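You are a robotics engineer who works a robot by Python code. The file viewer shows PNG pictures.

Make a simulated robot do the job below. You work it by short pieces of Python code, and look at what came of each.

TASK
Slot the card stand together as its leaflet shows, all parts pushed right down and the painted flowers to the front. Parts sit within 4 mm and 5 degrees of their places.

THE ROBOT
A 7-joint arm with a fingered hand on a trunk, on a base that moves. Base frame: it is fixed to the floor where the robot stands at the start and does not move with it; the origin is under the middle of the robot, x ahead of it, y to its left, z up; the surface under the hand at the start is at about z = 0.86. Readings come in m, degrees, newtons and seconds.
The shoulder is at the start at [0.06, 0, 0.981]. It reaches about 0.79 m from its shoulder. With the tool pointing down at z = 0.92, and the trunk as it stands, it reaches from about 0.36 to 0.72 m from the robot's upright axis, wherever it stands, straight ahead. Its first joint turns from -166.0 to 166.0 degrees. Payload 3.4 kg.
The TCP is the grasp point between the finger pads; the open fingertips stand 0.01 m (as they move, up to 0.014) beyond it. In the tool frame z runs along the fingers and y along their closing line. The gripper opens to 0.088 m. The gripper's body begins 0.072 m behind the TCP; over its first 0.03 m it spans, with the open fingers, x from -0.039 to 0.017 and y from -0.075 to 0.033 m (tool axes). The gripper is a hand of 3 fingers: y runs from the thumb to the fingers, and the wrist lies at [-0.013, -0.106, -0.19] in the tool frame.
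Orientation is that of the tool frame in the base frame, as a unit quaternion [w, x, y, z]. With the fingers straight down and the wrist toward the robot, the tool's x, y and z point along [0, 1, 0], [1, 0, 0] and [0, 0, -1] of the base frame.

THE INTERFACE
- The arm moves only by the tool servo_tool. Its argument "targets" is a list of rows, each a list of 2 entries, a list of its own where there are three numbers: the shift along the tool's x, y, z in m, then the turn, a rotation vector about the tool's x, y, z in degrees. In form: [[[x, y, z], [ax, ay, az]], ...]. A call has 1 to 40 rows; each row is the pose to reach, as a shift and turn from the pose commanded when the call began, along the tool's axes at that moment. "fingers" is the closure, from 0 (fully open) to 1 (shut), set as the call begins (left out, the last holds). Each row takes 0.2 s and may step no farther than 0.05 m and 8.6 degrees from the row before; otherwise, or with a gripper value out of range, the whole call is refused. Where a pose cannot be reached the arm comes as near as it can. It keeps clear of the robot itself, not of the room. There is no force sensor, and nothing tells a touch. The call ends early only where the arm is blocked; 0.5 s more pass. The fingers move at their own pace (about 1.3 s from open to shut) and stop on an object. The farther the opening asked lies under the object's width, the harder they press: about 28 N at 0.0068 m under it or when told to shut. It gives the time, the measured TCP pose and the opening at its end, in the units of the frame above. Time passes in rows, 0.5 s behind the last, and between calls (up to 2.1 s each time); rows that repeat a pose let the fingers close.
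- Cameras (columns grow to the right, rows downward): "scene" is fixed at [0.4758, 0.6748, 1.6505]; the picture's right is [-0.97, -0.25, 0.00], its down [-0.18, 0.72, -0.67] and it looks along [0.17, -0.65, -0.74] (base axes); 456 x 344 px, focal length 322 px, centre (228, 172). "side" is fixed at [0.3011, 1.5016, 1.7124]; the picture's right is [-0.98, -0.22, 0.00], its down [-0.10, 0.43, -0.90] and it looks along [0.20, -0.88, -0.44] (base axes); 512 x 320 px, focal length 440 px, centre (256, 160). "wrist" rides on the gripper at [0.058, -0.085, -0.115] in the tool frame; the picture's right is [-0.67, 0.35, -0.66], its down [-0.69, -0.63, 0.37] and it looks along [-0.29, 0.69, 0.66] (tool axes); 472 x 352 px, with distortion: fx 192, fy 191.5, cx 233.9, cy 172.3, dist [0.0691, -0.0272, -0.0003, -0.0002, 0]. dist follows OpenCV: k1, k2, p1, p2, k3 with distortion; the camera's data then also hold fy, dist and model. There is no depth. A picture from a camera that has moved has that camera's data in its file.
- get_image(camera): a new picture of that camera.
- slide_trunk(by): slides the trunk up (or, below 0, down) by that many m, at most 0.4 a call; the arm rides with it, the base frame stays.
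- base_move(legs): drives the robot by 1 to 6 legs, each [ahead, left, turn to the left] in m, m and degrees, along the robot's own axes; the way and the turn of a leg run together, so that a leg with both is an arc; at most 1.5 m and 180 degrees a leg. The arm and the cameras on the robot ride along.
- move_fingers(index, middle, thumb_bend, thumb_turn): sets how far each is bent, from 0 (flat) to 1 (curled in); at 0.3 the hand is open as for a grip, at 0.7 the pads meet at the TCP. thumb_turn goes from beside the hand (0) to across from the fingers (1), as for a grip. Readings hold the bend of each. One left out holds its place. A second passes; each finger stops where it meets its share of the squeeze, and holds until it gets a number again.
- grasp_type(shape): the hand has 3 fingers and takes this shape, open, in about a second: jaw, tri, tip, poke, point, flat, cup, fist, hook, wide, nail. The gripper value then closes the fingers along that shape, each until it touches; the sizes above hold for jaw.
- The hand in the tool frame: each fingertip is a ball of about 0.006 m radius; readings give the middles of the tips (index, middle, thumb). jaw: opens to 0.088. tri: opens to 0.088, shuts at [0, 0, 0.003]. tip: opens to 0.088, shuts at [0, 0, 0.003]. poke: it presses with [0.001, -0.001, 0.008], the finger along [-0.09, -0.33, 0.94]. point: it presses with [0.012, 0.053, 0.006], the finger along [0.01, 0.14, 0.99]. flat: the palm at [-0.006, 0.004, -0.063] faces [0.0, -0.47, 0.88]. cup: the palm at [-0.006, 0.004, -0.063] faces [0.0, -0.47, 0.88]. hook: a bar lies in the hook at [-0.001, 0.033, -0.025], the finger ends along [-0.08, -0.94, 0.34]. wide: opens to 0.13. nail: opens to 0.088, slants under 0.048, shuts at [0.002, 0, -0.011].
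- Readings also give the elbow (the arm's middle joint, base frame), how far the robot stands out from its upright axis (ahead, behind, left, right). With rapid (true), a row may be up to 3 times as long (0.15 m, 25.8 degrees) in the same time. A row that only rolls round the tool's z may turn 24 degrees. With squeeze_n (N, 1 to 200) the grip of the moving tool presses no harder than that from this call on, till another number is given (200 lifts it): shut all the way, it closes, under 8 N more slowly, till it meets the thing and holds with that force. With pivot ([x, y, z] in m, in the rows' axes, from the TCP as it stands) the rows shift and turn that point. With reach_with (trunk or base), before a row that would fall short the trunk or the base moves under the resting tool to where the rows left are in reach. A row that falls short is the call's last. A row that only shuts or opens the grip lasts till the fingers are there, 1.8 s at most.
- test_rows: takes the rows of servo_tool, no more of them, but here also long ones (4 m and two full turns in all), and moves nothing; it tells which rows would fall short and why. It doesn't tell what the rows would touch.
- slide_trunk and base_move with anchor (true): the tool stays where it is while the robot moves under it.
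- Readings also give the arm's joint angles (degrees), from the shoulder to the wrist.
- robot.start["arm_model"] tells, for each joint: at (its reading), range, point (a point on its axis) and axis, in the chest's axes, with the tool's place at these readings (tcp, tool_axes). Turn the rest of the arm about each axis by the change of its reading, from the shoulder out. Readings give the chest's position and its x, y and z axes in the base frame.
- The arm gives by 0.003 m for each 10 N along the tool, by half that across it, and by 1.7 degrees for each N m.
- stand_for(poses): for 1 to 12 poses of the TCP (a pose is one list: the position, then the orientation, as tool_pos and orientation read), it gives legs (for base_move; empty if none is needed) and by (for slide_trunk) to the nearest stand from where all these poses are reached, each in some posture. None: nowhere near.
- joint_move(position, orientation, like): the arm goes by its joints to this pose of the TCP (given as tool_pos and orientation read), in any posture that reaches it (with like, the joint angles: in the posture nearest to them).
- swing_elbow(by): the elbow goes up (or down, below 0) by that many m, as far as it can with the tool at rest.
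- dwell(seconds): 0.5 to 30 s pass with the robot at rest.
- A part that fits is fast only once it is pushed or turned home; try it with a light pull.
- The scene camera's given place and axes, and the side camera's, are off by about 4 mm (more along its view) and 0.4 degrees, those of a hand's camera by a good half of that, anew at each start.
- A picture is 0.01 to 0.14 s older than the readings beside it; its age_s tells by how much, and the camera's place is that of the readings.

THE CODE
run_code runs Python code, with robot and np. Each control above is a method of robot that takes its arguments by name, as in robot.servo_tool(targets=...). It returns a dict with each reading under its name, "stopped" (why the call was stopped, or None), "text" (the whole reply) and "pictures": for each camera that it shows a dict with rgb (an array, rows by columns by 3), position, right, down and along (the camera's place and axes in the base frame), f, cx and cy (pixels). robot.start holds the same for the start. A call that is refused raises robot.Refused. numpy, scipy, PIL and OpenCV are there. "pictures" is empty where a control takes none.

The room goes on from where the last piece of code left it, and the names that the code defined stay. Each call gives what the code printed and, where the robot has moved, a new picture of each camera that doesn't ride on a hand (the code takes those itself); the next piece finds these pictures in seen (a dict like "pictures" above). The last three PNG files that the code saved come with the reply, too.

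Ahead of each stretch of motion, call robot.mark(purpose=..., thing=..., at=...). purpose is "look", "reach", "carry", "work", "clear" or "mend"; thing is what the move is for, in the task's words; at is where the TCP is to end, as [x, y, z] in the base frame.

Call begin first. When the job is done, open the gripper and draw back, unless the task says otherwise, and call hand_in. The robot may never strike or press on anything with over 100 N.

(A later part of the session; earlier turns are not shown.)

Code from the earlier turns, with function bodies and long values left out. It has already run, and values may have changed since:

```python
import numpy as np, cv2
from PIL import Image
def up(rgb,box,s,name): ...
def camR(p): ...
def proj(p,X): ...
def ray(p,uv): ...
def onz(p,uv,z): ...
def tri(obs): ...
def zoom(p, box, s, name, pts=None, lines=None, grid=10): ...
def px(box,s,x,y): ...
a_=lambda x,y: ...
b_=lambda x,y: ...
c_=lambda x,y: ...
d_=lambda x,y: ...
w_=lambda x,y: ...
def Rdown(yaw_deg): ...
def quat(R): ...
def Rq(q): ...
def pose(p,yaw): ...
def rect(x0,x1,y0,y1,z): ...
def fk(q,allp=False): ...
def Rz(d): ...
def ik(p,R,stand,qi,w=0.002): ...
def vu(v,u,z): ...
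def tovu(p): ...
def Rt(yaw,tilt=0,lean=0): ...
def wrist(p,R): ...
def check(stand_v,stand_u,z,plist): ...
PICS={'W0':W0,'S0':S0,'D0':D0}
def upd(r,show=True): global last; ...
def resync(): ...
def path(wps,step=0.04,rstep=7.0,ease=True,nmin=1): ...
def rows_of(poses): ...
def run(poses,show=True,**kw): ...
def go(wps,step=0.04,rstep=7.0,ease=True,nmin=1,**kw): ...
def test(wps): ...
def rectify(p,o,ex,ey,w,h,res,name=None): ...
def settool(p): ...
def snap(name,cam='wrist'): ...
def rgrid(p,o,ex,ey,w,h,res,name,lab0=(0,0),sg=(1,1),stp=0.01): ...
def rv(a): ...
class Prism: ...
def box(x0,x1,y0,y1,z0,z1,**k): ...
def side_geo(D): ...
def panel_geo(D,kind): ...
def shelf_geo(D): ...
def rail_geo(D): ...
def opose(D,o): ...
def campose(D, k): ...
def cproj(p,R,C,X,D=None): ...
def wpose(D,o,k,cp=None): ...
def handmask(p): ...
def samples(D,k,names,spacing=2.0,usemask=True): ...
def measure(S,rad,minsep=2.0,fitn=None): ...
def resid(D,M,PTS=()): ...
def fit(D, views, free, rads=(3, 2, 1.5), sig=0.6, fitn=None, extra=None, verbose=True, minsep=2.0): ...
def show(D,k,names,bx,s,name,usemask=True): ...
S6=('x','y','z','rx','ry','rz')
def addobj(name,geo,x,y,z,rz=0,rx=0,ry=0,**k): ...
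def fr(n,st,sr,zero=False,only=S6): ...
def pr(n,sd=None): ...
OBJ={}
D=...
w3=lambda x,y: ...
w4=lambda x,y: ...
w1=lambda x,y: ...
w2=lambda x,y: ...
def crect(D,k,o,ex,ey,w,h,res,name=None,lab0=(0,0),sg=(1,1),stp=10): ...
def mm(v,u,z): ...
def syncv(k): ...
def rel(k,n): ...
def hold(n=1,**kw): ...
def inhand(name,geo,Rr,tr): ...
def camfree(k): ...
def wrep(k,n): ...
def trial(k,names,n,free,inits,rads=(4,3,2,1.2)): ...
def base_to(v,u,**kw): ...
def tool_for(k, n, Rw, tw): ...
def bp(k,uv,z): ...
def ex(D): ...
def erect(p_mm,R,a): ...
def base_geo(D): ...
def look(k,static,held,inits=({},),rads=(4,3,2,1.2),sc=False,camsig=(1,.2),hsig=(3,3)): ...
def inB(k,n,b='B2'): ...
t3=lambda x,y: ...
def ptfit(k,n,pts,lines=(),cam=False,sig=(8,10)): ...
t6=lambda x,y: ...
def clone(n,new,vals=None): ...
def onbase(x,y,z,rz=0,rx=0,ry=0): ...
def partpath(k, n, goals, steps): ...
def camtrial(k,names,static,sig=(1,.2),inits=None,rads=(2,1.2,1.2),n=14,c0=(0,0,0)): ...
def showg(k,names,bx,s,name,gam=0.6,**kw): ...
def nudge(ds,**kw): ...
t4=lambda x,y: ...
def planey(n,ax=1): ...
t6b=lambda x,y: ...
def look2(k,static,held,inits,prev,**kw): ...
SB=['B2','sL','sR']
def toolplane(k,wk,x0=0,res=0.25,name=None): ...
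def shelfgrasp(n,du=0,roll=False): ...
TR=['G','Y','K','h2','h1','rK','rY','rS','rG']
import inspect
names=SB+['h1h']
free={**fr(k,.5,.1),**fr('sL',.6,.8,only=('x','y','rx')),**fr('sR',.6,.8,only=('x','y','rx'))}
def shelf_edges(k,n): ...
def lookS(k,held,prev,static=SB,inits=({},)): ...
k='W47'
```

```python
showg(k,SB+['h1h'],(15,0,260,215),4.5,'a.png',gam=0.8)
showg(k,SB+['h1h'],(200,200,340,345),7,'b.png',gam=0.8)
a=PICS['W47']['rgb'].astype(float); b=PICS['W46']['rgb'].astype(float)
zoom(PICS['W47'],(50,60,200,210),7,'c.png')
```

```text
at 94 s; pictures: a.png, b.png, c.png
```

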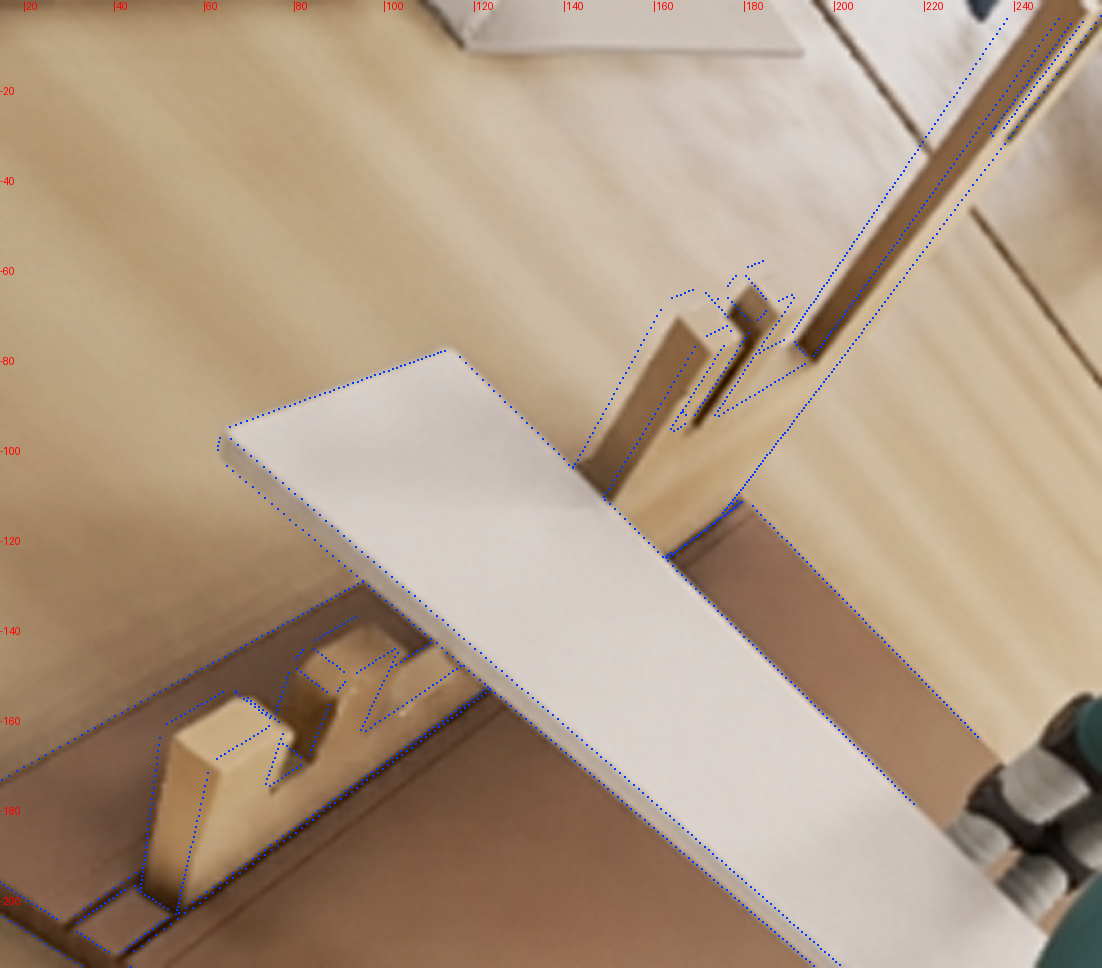

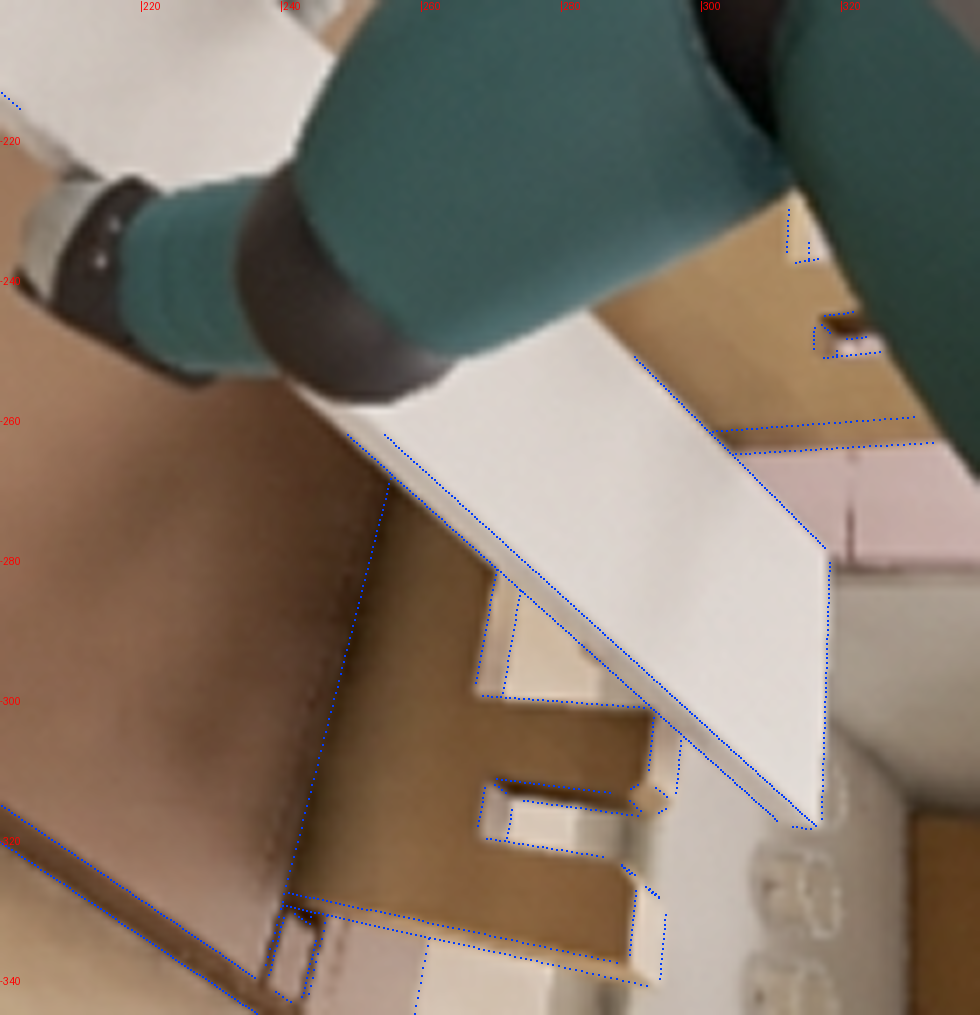

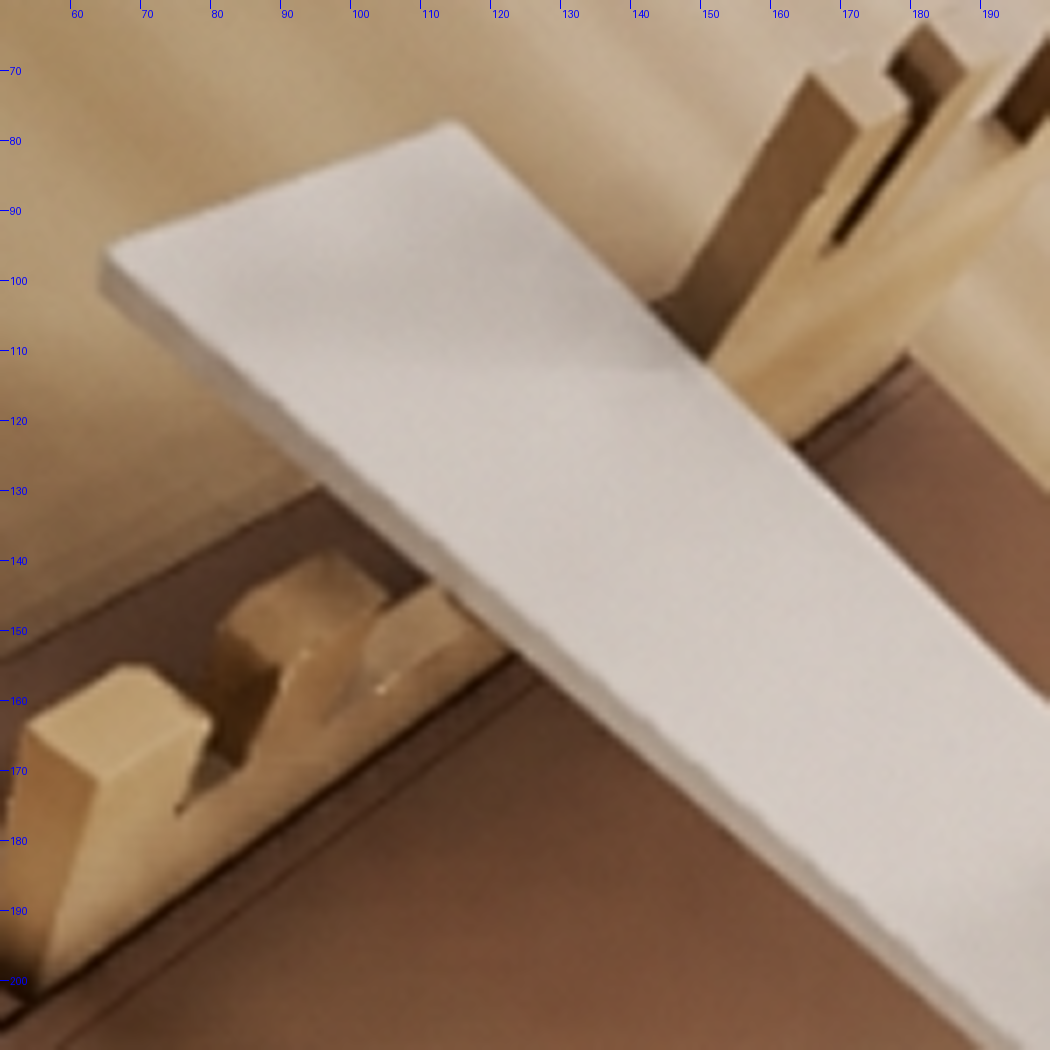

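```python
names=SB+['h1h']
Dsave=dict(D); res=[]
for rx in (0.5,1.0,1.5,2):
    D.update(Dsave); D['sL.rx']=rx
    free={**fr(k,1.5,.3),**fr('sL',.6,.8,only=('x','y','z','rx','ry','rz')),**fr('sR',.6,.8,only=('x','y','rx'))}
    fit(D,{k:names},free,rads=(2.5,1.5,1.2),fitn=SB,verbose=False)
    r=np.concatenate(resid(D,fit.M)); sc=np.sum(np.exp(-(r/0.35)**2)); print(rx,round(sc),len(r)); pr('sL'); res.append((sc,dict(D)))
D.update(max(res,key=lambda z:z[0])[1]); pr('sL');pr('sR');pr(k); print(campose(D,k)[3])
trial(k,names,'h1h',fr('h1h',2,2),[{},{'ry':1},{'ry':-1},{'rz':.5},{'rz':-.5}],(2,1.2))
inB(k,'h1h'); shelf_edges(k,'h1h')
showg(k,SB+['h1h'],(15,0,260,215),4.5,'a.png',gam=0.8)
im=Image.new('RGB',(1400,700))
for i,kk in enumerate(['W46','W47']):
    zoom(PICS[kk],(260,230,330,330),7,'t.png'); im.paste(Image.open('t.png'),(i*700,0))
im.save('b.png')
```

```text
0.5 734 904
sL x=0.15 y=99.94 z=-14.35 rx=0.60 ry=-0.13 rz=-0.14
1.0 734 900
sL x=0.16 y=99.96 z=-14.34 rx=0.61 ry=-0.13 rz=-0.13
1.5 736 903
sL x=0.16 y=99.97 z=-14.31 rx=0.64 ry=-0.13 rz=-0.13
2 550 764
sL x=0.58 y=99.71 z=-14.44 rx=1.65 ry=-0.27 rz=-1.32
sL x=0.16 y=99.97 z=-14.31 rx=0.64 ry=-0.13 rz=-0.13
sR x=0.37 y=-99.94 z=-14.30 rx=0.20 ry=0.00 rz=0.00
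W47 x=1.10 y=-0.24 z=0.38 rx=-0.16 ry=-0.14 rz=-0.09
[ 616.4926 -106.4578  940.308 ]
{} 307.9 379 [-5.64, -0.58, -0.08, 0.22, 0.4, -0.71]
{'ry': 1} 309.3 380 [-5.66, -0.58, -0.09, 0.23, 0.41, -0.72]
{'ry': -1} 307.4 379 [-5.63, -0.57, -0.07, 0.21, 0.39, -0.71]
{'rz': 0.5} 308.8 380 [-5.64, -0.57, -0.08, 0.22, 0.4, -0.71]
{'rz': -0.5} 307.8 379 [-5.65, -0.58, -0.08, 0.22, 0.4, -0.71]
h1h in base plate frame: pos [-31.17   0.11  63.56] yaw,pitch,roll [-0.48 -0.57  0.88]
  at y 100 front edge [-47.6 100.2  64.9] rear edge [-13.   99.9  65.3]
  at y -100 front edge [-49.3 -99.7  61.9] rear edge [ -14.7 -100.    62.2]
at 94 s; pictures: a.png, t.png, b.png
```

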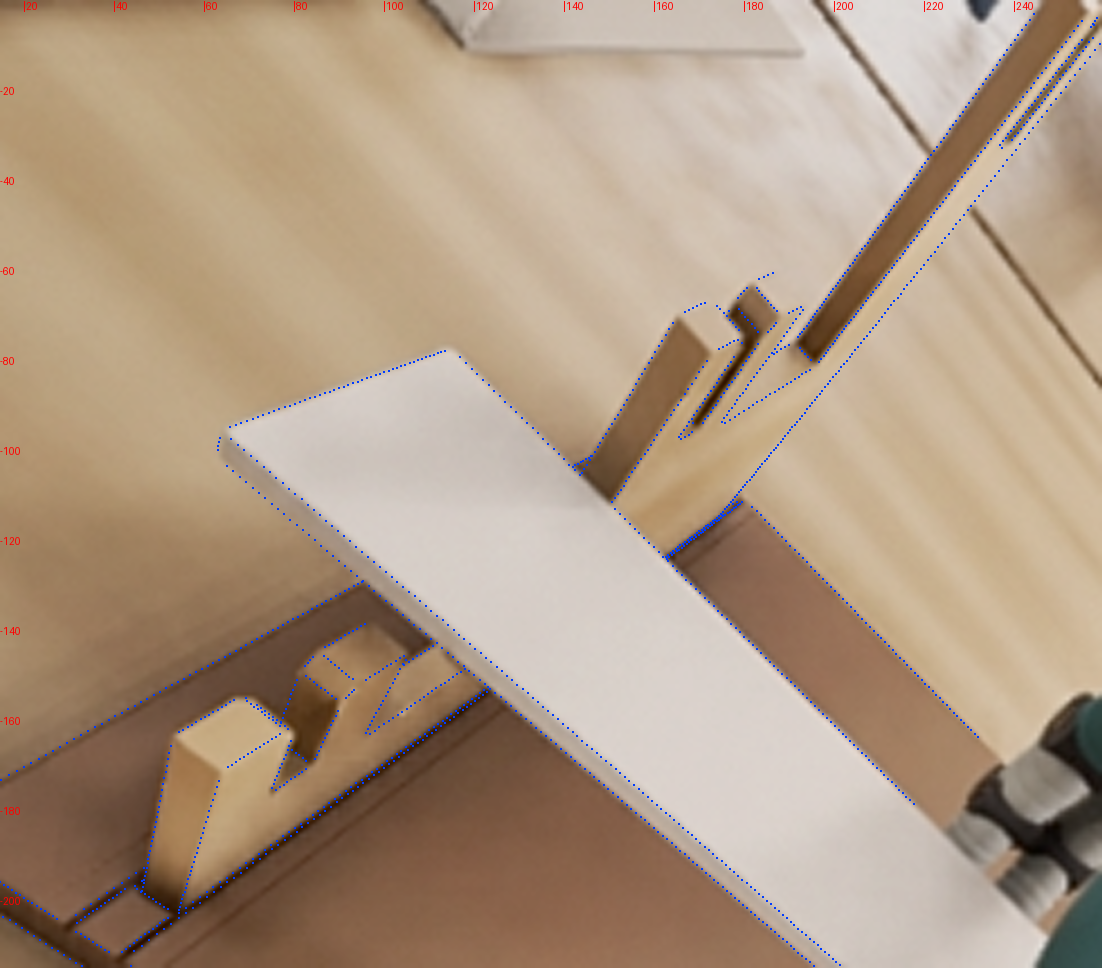

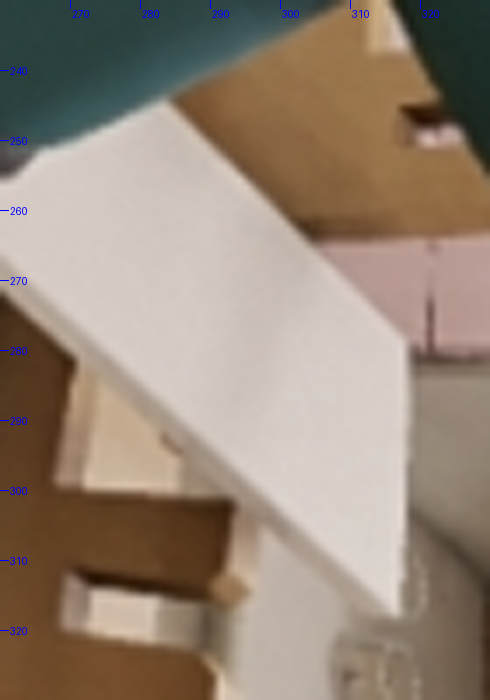

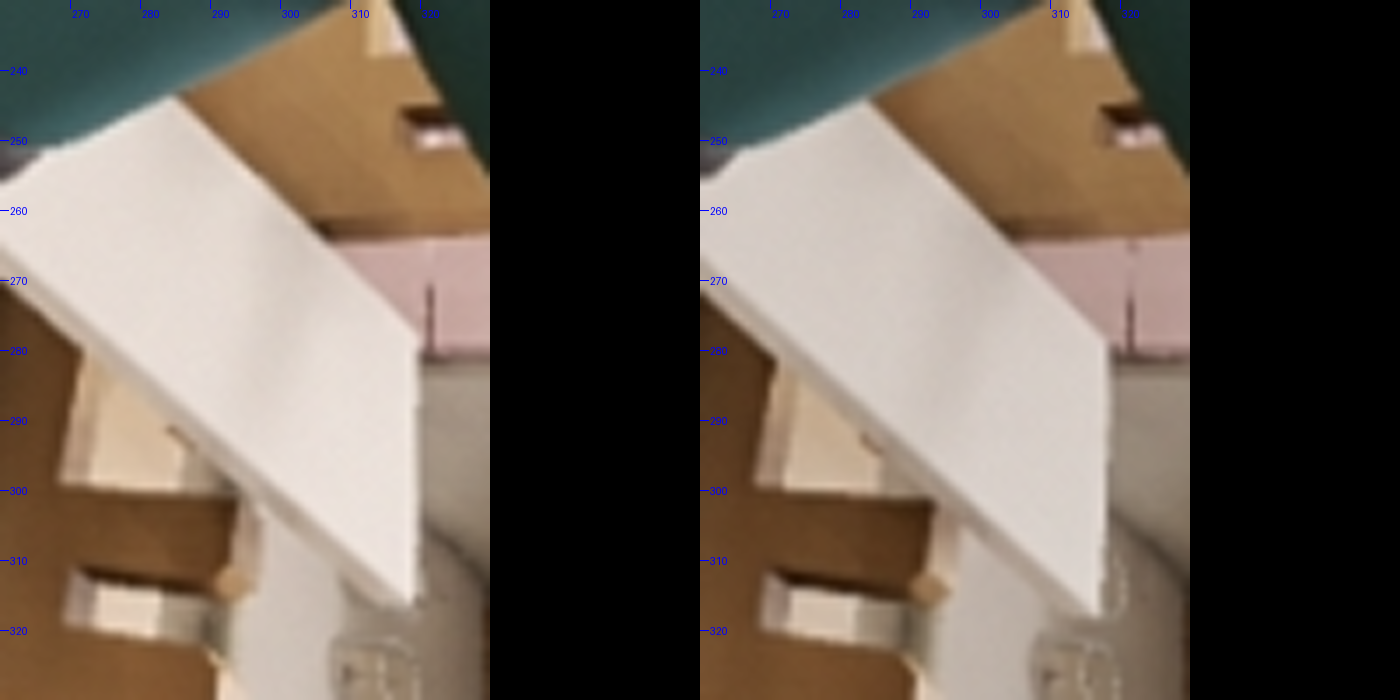

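```python
syncv(k)
run(partpath(k,'h1h',[onbase(-30.4,0.4,64.0,rz=0.1)],[[1.0]]))
def lookS(k,held,prev,static=SB,inits=({},),leans=(0,)):
    snap(k); names=static+[held]
    for a in S6: D[k+'.'+a]=D[prev+'.'+a]
    trial(k,names,held,fr(held,2,2),inits,(3,2,1.2))
    camtrial(k,names,['B2'],(1.5,.3),c0=[D[prev+'.'+a] for a in 'xyz'],n=8)
    for s_ in ('sL','sR'):
        best=None; base=dict(D)
        for d in (0,-1,1):
            D.update(base); D[s_+'.rx']+=d
            fit(D,{k:names},fr(s_,.4,1,only=('x','y','rx')),rads=(2,1.2),fitn=[s_],verbose=False)
            r=np.concatenate(resid(D,fit.M)); sc=np.sum(np.exp(-(r/0.35)**2))
            if best is None or sc>best[0]: best=(sc,dict(D))
        D.update(best[1])
    free={**fr(k,1,.3),**fr('sL',.3,.5,only=('x','y','rx')),**fr('sR',.3,.5,only=('x','y','rx'))}
    fit(D,{k:names},free,rads=(1.5,1.2),fitn=static,verbose=False)
    r=np.concatenate(resid(D,fit.M)); print('static',round(np.sum(np.exp(-(r/0.35)**2))),len(r)); pr('sL'); pr('sR'); pr(k)
    print('tool',campose(D,k)[3]); inB(k,held)
lookS('W48','h1h','W47'); k='W48'; shelf_edges(k,'h1h')
showg(k,SB+['h1h'],(15,0,260,215),4.5,'a.png',gam=0.8)
showg(k,SB+['h1h'],(200,200,340,345),7,'b.png',gam=0.8)
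```

```text
t 94.1 stop None pos [ 0.573  -0.2544  0.9403] vu [ 0.6181 -0.105   0.9403] q [0.001, 0.78, 0.625, -0.005] open 0.0303 
  joints [14.7, 34.0, -8.1, 95.1, 48.2, 23.1, -62.5] robot [0.0563, 0.0279, -14.5] chest [0.0541, 0.0275, 1.1009] 
  tips [[0.0049, 0.0193, 0.0028], [-0.0105, 0.021, 0.0036], [-0.0004, -0.0228, 0.0027]] bend [0.57, 0.57, 0.55, 1.0]
  rows 1 err vu mm [ 0.9  1.2 -0.4] rot(tool) [0.2  0.2  0.08]
{} 308.0 381 [-5.79, -0.62, -0.04, 0.19, 1.13, -0.57]
cam W48 335 386 [ 0.06 -0.09  0.21 -0.27 -0.17  0.08] [335, 335, 335, 335, 335]
static 726 893
sL x=0.08 y=99.91 z=-14.31 rx=0.05 ry=-0.13 rz=-0.13
sR x=0.36 y=-99.94 z=-14.30 rx=0.07 ry=0.00 rz=0.00
W48 x=0.07 y=-0.19 z=0.23 rx=-0.26 ry=-0.12 rz=0.07
tool [ 617.0283 -105.8221  940.651 ]
h1h in base plate frame: pos [-30.6    0.59  63.95] yaw,pitch,roll [-0.13 -0.01  0.69]
  at y 100 front edge [-47.7 100.6  65.1] rear edge [-13.1 100.5  65.2]
  at y -100 front edge [-48.1 -99.4  62.7] rear edge [-13.5 -99.4  62.8]
at 94 s; pictures: scene, side, a.png, b.png
```

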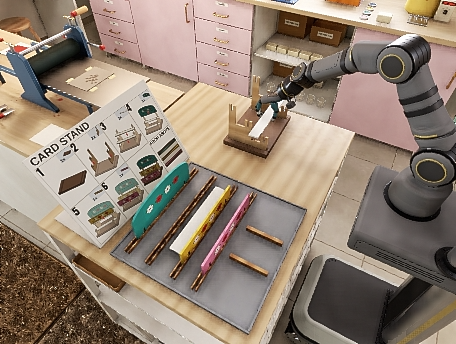

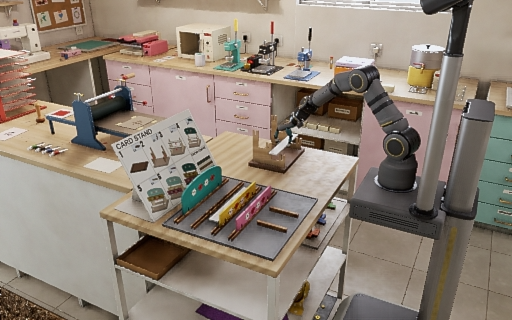

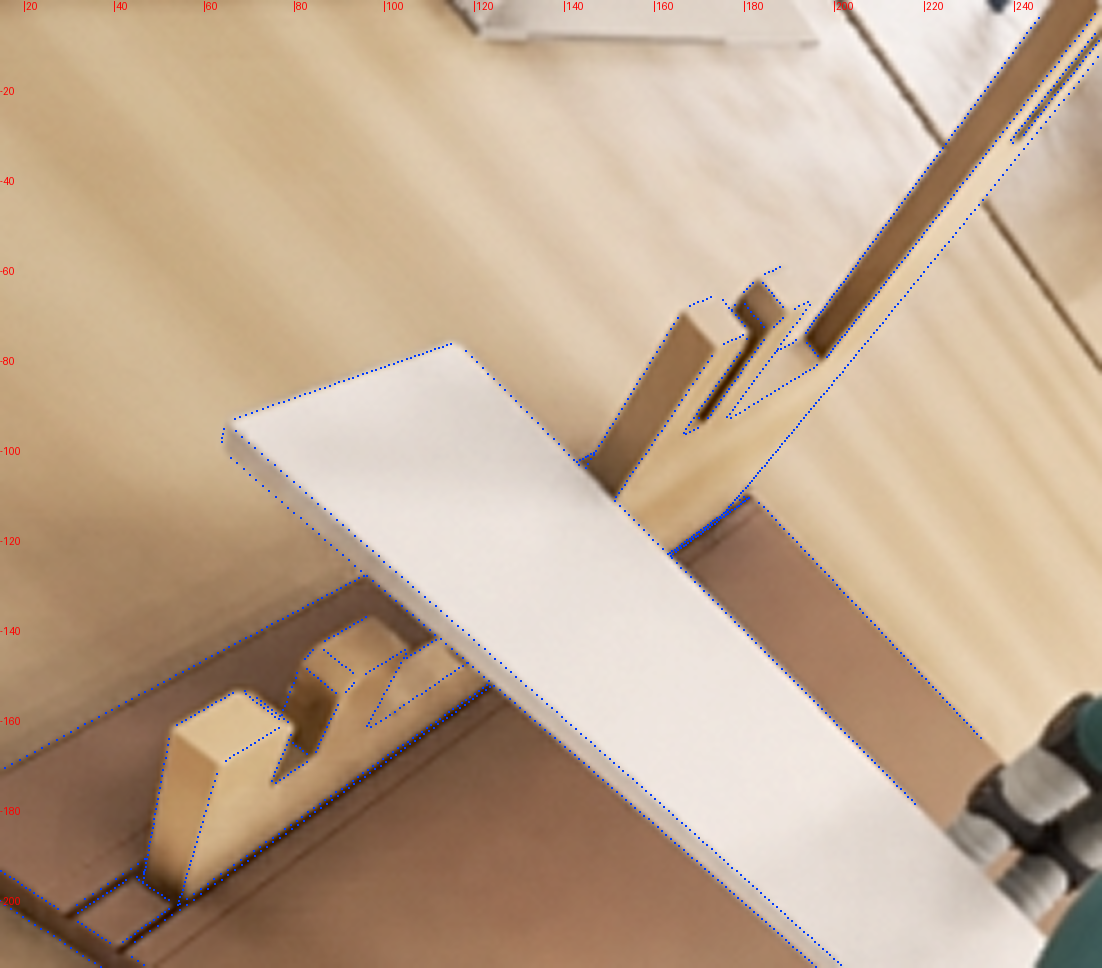

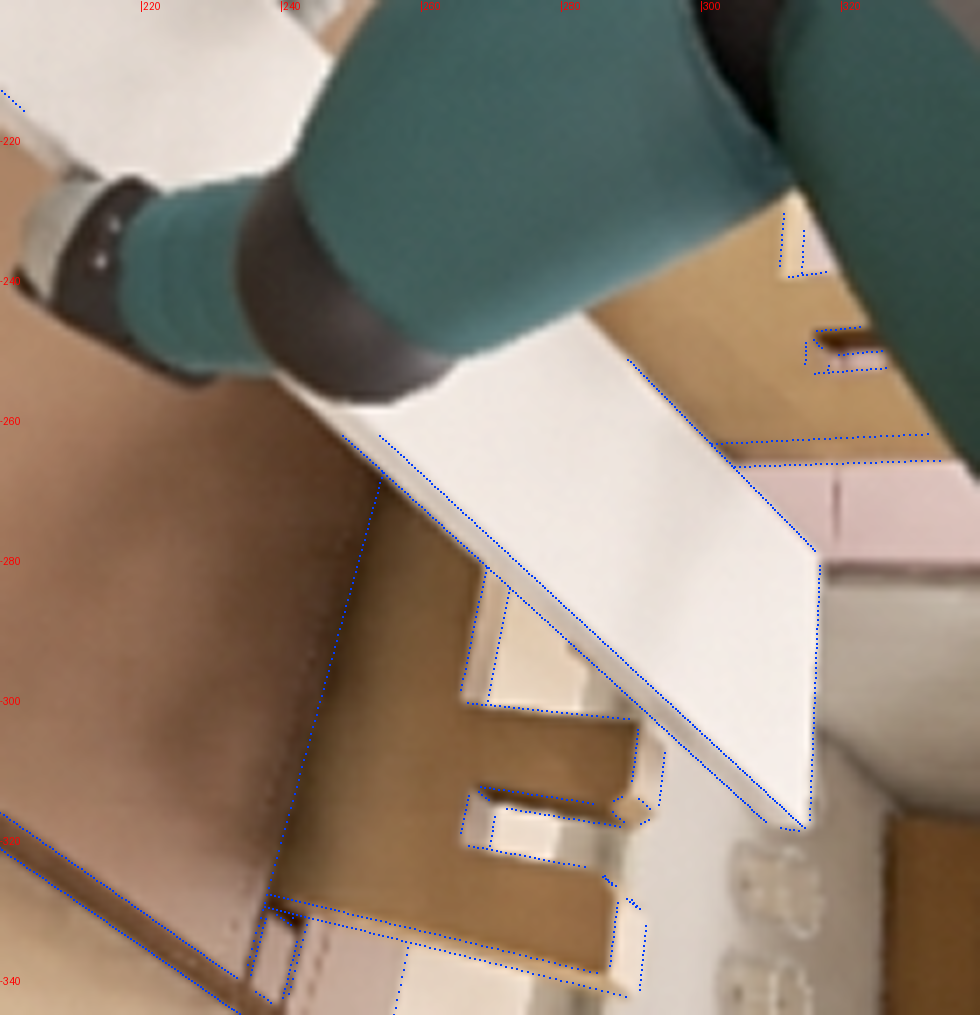

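```python
nudge([(-0.3,-0.2,-4),(-0.3,-0.3,-10)])
lookS('W49','h1h','W48',inits=({},{'ry':2},{'ry':-2})); k='W49'; shelf_edges(k,'h1h')
showg(k,SB+['h1h'],(15,0,260,215),4.5,'a.png',gam=0.8)
showg(k,SB+['h1h'],(200,200,340,345),7,'b.png',gam=0.8)
```

```text
t 94.8 stop None pos [ 0.5709 -0.256   0.9313] vu [ 0.6164 -0.1071  0.9313] q [0.001, 0.78, 0.625, -0.005] open 0.0303 
  joints [15.8, 35.0, -6.8, 95.3, 49.3, 22.0, -64.3] robot [0.0563, 0.0279, -14.5] chest [0.0541, 0.0273, 1.1009] 
  tips [[0.0049, 0.0193, 0.0028], [-0.0105, 0.021, 0.0036], [-0.0004, -0.0228, 0.0027]] bend [0.57, 0.57, 0.55, 1.0]
  rows 2 err vu mm [-0.5 -0.6  0.6] rot(tool) [0.2  0.2  0.08]
{} 286.1 372 [-5.9, -0.73, -0.29, 0.49, 0.17, -0.57]
{'ry': 2} 116.3 246 [-5.47, -1.06, 0.5, -2.85, -5.19, 4.0]
{'ry': -2} 286.3 371 [-5.87, -0.72, -0.27, 0.47, 0.15, -0.56]
cam W49 324 389 [ 0.66 -1.13 -0.67 -0.45  0.17 -0.08] [306, 306, 306, 306, 304]
static 715 927
sL x=0.09 y=100.83 z=-14.31 rx=-0.40 ry=-0.13 rz=-0.13
sR x=0.41 y=-99.44 z=-14.30 rx=0.61 ry=0.00 rz=0.00
W49 x=0.66 y=-0.98 z=0.23 rx=-0.28 ry=-0.20 rz=-0.02
tool [ 616.6156 -105.8146  931.9373]
h1h in base plate frame: pos [-31.11   0.53  55.48] yaw,pitch,roll [-0.14  0.28 -0.32]
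  at y 100 front edge [-48.2 100.6  55. ] rear edge [-13.6 100.5  54.8]
  at y -100 front edge [-48.7 -99.4  56.1] rear edge [-14.1 -99.5  55.9]
at 95 s; pictures: scene, side, a.png, b.png
```

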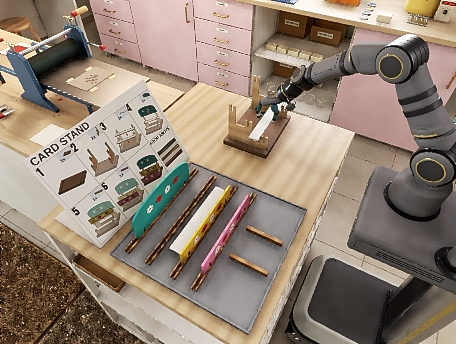

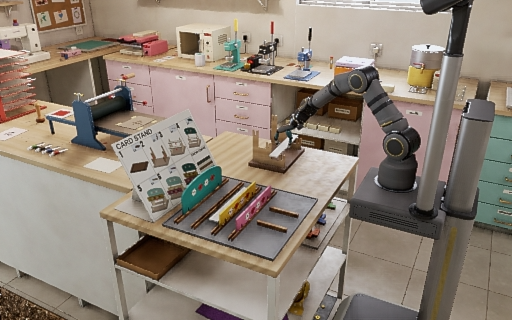

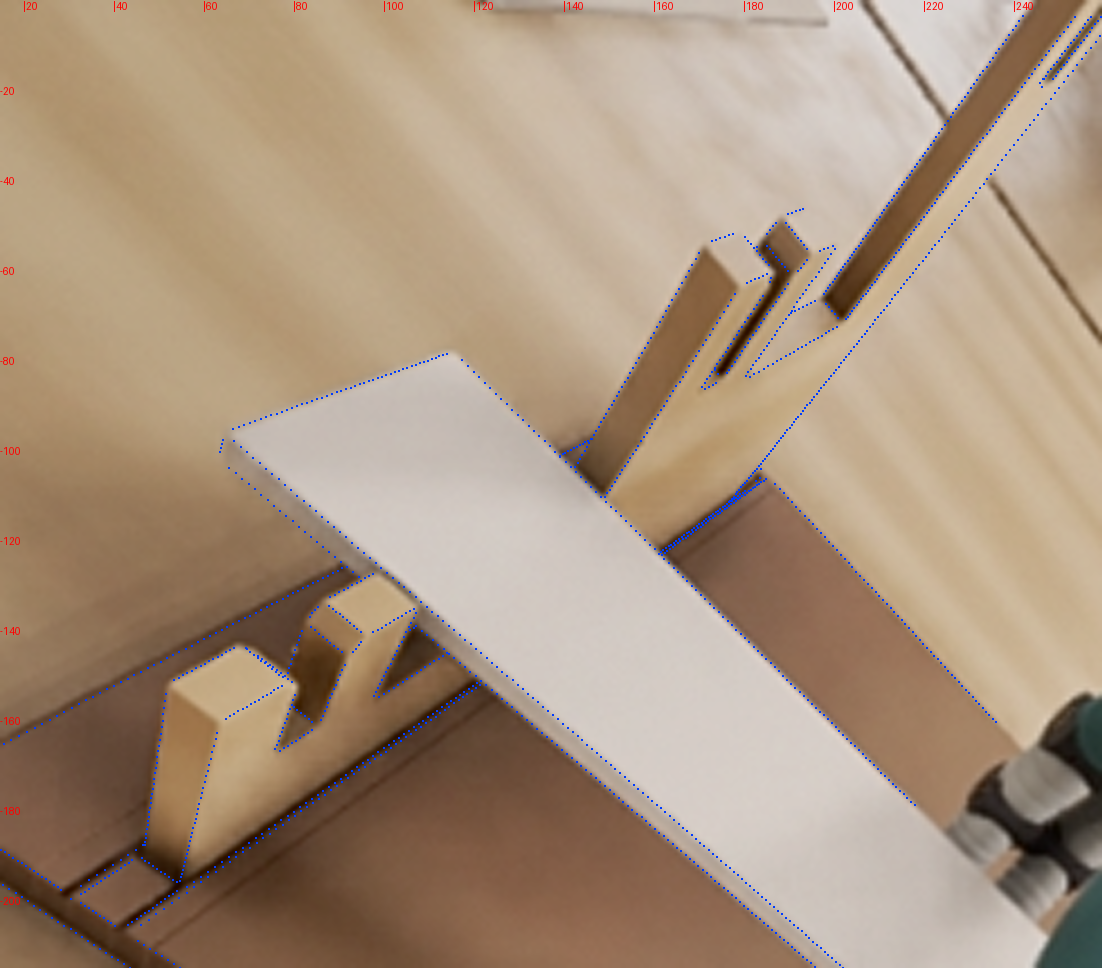

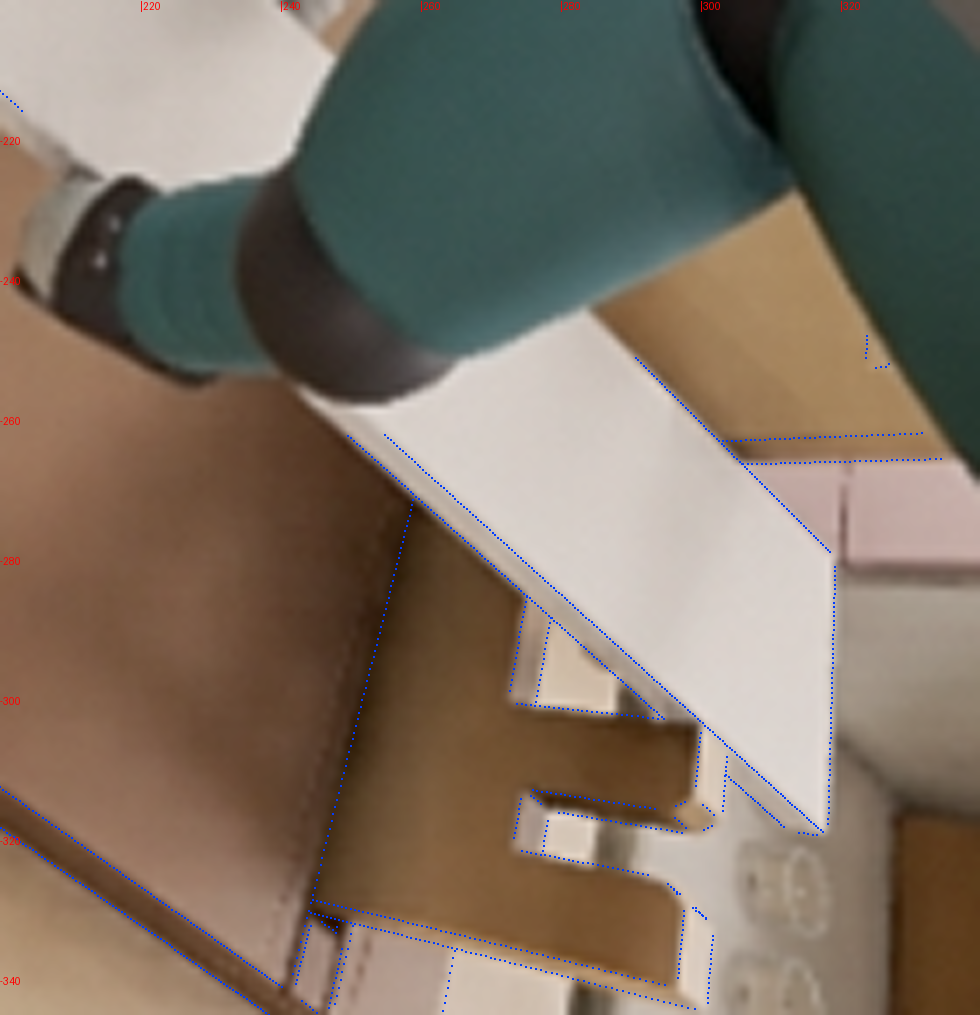

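```python
nudge([(0.15,0.1,-8),(0.25,0.2,-16),(0.3,0.2,-21),(0.3,0.2,-25)])
D['sL.y']=99.95; D['sR.y']=-99.95; D['sL.rx']=0; D['sR.rx']=0.1; D['W49.y']=-0.2
lookS('W50','h1h','W49',inits=({},{'ry':1.5},{'ry':-1.5})); k='W50'; shelf_edges(k,'h1h')
showg(k,SB+['h1h'],(15,0,260,215),4.5,'a.png',gam=0.8)
showg(k,SB+['h1h'],(200,200,340,345),7,'b.png',gam=0.8)
```

```text
t 96.1 stop None pos [ 0.5711 -0.2552  0.9073] vu [ 0.6164 -0.1062  0.9073] q [0.002, 0.78, 0.625, -0.005] open 0.0299 
  joints [17.3, 38.1, -5.0, 95.4, 54.4, 19.4, -70.3] robot [0.0563, 0.0279, -14.5] chest [0.0538, 0.0275, 1.1007] 
  tips [[0.0049, 0.0193, 0.0028], [-0.0093, 0.0213, 0.0035], [-0.0004, -0.0228, 0.0027]] bend [0.57, 0.56, 0.55, 1.0]
  rows 4 err vu mm [-0.8  0.   1.6] rot(tool) [0.11 0.13 0.08]
{} 291.0 330 [-5.42, -0.72, -0.72, 0.16, 0.22, -0.49]
{'ry': 1.5} 291.0 330 [-5.44, -0.73, -0.73, 0.17, 0.23, -0.5]
{'ry': -1.5} 263.7 299 [-5.48, -0.7, -0.69, 0.16, 0.22, -0.49]
cam W50 346 411 [ 1.47 -1.13  1.28 -0.13 -0.1  -0.05] [346, 346, 346, 318, 300]
static 853 1082
sL x=0.47 y=100.16 z=-14.31 rx=0.04 ry=-0.13 rz=-0.13
sR x=0.52 y=-100.27 z=-14.30 rx=0.11 ry=0.00 rz=0.00
W50 x=1.48 y=-1.04 z=1.09 rx=-0.17 ry=-0.11 rz=-0.04
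tool [ 617.0997 -106.9724  907.3487]
h1h in base plate frame: pos [-30.66  -0.18  31.32] yaw,pitch,roll [-0.22  0.06 -0.17]
  at y 100 front edge [-47.6  99.9  31. ] rear edge [-13.   99.7  31. ]
  at y -100 front edge [ -48.3 -100.1   31.6] rear edge [ -13.8 -100.3   31.6]
at 96 s; pictures: scene, side, a.png, b.png
```

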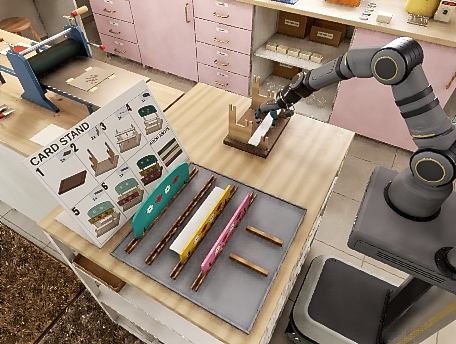

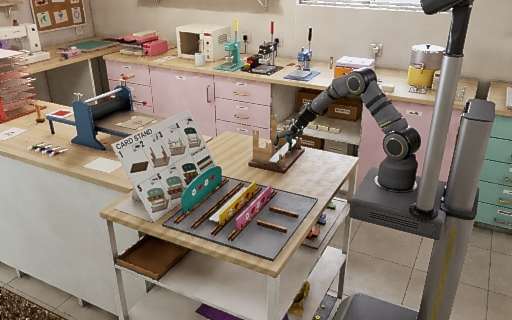

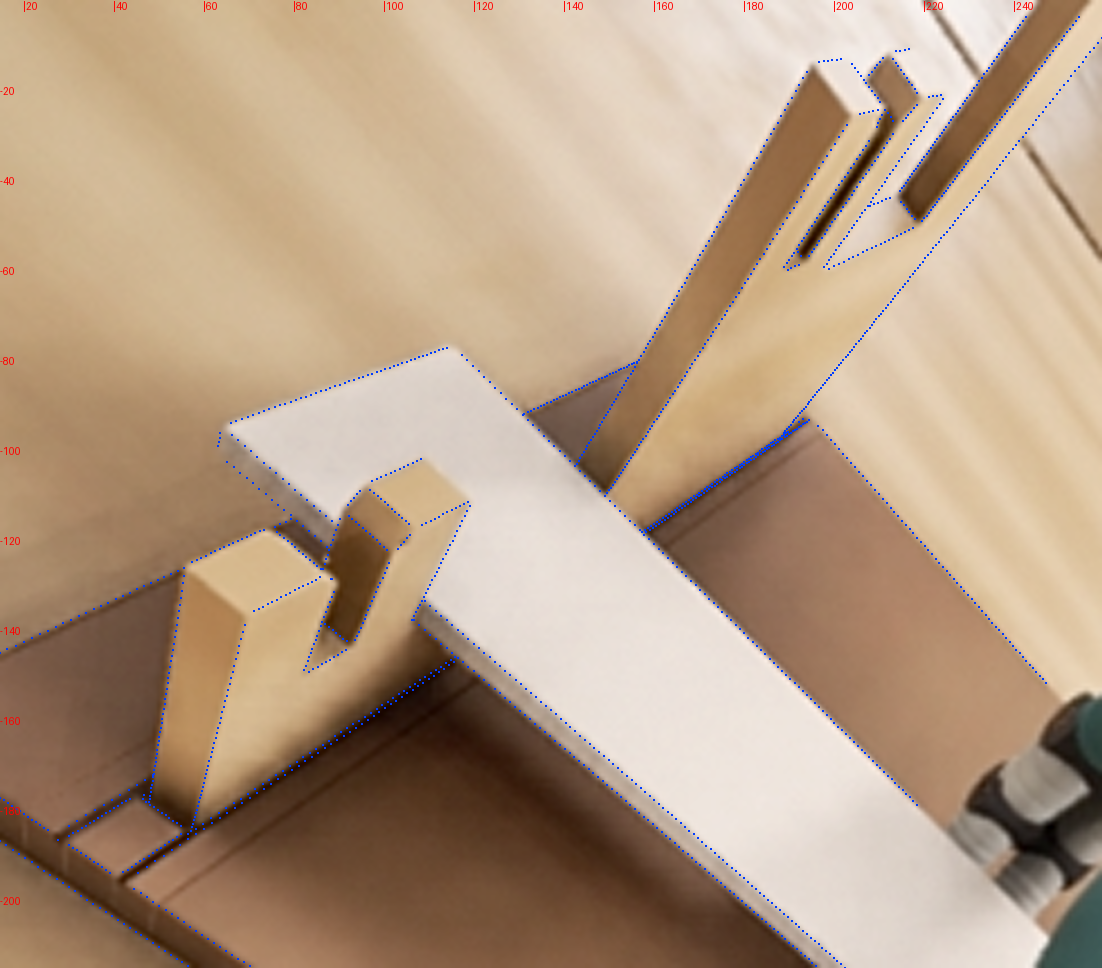

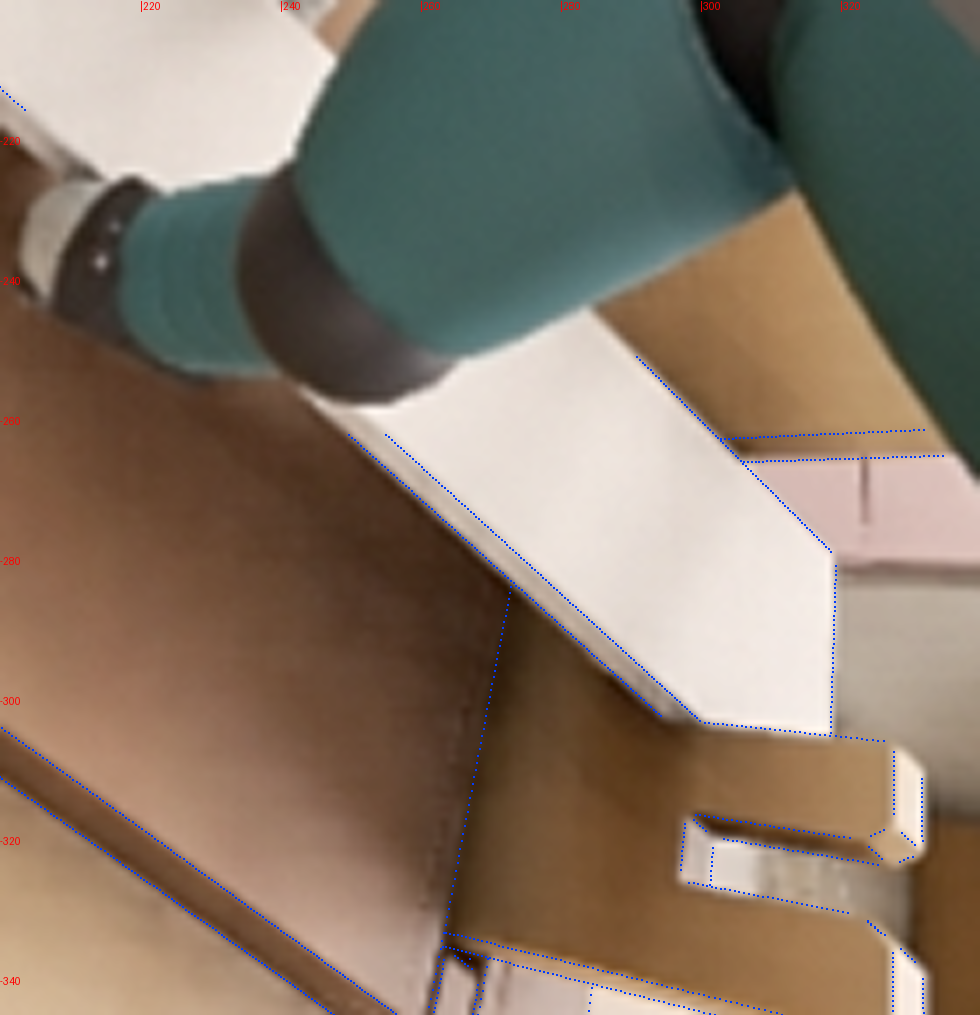

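```python
t,e=inB('W50','h1h'); addobj('H1','shelf',t[0],t[1],t[2],rz=e[0],parent='B2')
for n in TR: pr(n)
print([ (k,np.round(campose(D,k)[3]).tolist()) for k,p in PICS.items() if p['cam']=='wrist' and campose(D,k)[3][1]>150])
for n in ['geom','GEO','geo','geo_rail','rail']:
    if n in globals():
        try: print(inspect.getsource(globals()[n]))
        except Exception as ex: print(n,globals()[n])
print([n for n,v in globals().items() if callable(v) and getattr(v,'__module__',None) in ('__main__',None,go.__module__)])
```

```text
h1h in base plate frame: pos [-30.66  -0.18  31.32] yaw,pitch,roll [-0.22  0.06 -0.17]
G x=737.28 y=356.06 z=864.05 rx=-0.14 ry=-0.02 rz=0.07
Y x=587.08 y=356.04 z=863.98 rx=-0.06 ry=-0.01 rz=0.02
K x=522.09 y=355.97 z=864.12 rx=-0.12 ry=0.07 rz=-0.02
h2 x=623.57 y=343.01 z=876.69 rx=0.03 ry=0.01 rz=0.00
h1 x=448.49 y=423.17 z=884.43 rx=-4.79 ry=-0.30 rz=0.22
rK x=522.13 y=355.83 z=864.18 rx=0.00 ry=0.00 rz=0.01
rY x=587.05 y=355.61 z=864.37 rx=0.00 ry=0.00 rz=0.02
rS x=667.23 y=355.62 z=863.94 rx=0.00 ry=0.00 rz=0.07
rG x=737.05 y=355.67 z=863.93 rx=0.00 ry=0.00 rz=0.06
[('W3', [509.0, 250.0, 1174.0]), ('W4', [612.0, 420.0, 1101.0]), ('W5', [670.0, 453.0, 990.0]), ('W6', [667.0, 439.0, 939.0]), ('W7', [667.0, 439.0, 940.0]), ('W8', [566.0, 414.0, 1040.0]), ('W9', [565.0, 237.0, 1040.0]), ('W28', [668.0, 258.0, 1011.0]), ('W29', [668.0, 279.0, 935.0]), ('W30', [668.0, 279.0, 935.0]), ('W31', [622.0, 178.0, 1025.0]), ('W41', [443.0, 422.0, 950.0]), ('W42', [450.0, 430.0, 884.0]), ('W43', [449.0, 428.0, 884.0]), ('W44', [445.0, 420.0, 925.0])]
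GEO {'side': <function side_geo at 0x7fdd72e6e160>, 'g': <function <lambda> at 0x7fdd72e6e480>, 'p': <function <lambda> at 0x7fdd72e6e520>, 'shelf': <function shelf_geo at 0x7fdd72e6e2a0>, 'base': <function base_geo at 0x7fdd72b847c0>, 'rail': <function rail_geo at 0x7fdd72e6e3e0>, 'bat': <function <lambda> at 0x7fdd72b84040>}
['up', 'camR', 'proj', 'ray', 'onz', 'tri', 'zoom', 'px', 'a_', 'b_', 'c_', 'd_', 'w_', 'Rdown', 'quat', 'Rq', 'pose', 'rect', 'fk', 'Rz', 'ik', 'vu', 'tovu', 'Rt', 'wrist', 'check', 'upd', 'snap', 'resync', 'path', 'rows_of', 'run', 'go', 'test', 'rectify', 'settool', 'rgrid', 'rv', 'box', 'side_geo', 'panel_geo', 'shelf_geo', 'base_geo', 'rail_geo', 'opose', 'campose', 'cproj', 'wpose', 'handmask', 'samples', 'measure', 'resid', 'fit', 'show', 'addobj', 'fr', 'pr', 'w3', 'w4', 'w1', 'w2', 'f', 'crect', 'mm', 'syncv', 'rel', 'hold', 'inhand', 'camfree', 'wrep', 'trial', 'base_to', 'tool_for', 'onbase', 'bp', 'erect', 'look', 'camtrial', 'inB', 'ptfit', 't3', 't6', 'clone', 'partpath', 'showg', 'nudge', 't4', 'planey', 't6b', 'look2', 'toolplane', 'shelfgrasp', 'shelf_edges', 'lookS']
at 96 s; pictures: none, as the robot has not moved
```

```python
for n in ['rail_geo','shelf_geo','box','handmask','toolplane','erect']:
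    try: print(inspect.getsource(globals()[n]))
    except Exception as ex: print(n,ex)
showg('W31',TR,(0,0,472,352),2.6,'a.png',gam=0.8)
showg('W8',TR,(0,0,472,352),2.6,'b.png',gam=0.8)
showg('W4',TR,(0,0,472,352),2.6,'c.png',gam=0.8)
```

```text
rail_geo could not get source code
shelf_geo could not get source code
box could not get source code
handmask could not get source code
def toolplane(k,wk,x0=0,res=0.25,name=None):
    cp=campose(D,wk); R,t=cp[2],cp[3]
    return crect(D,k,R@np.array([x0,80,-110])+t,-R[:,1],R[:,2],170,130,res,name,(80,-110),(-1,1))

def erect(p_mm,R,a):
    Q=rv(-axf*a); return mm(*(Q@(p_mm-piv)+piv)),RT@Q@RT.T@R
at 96 s; pictures: a.png, b.png, c.png
```

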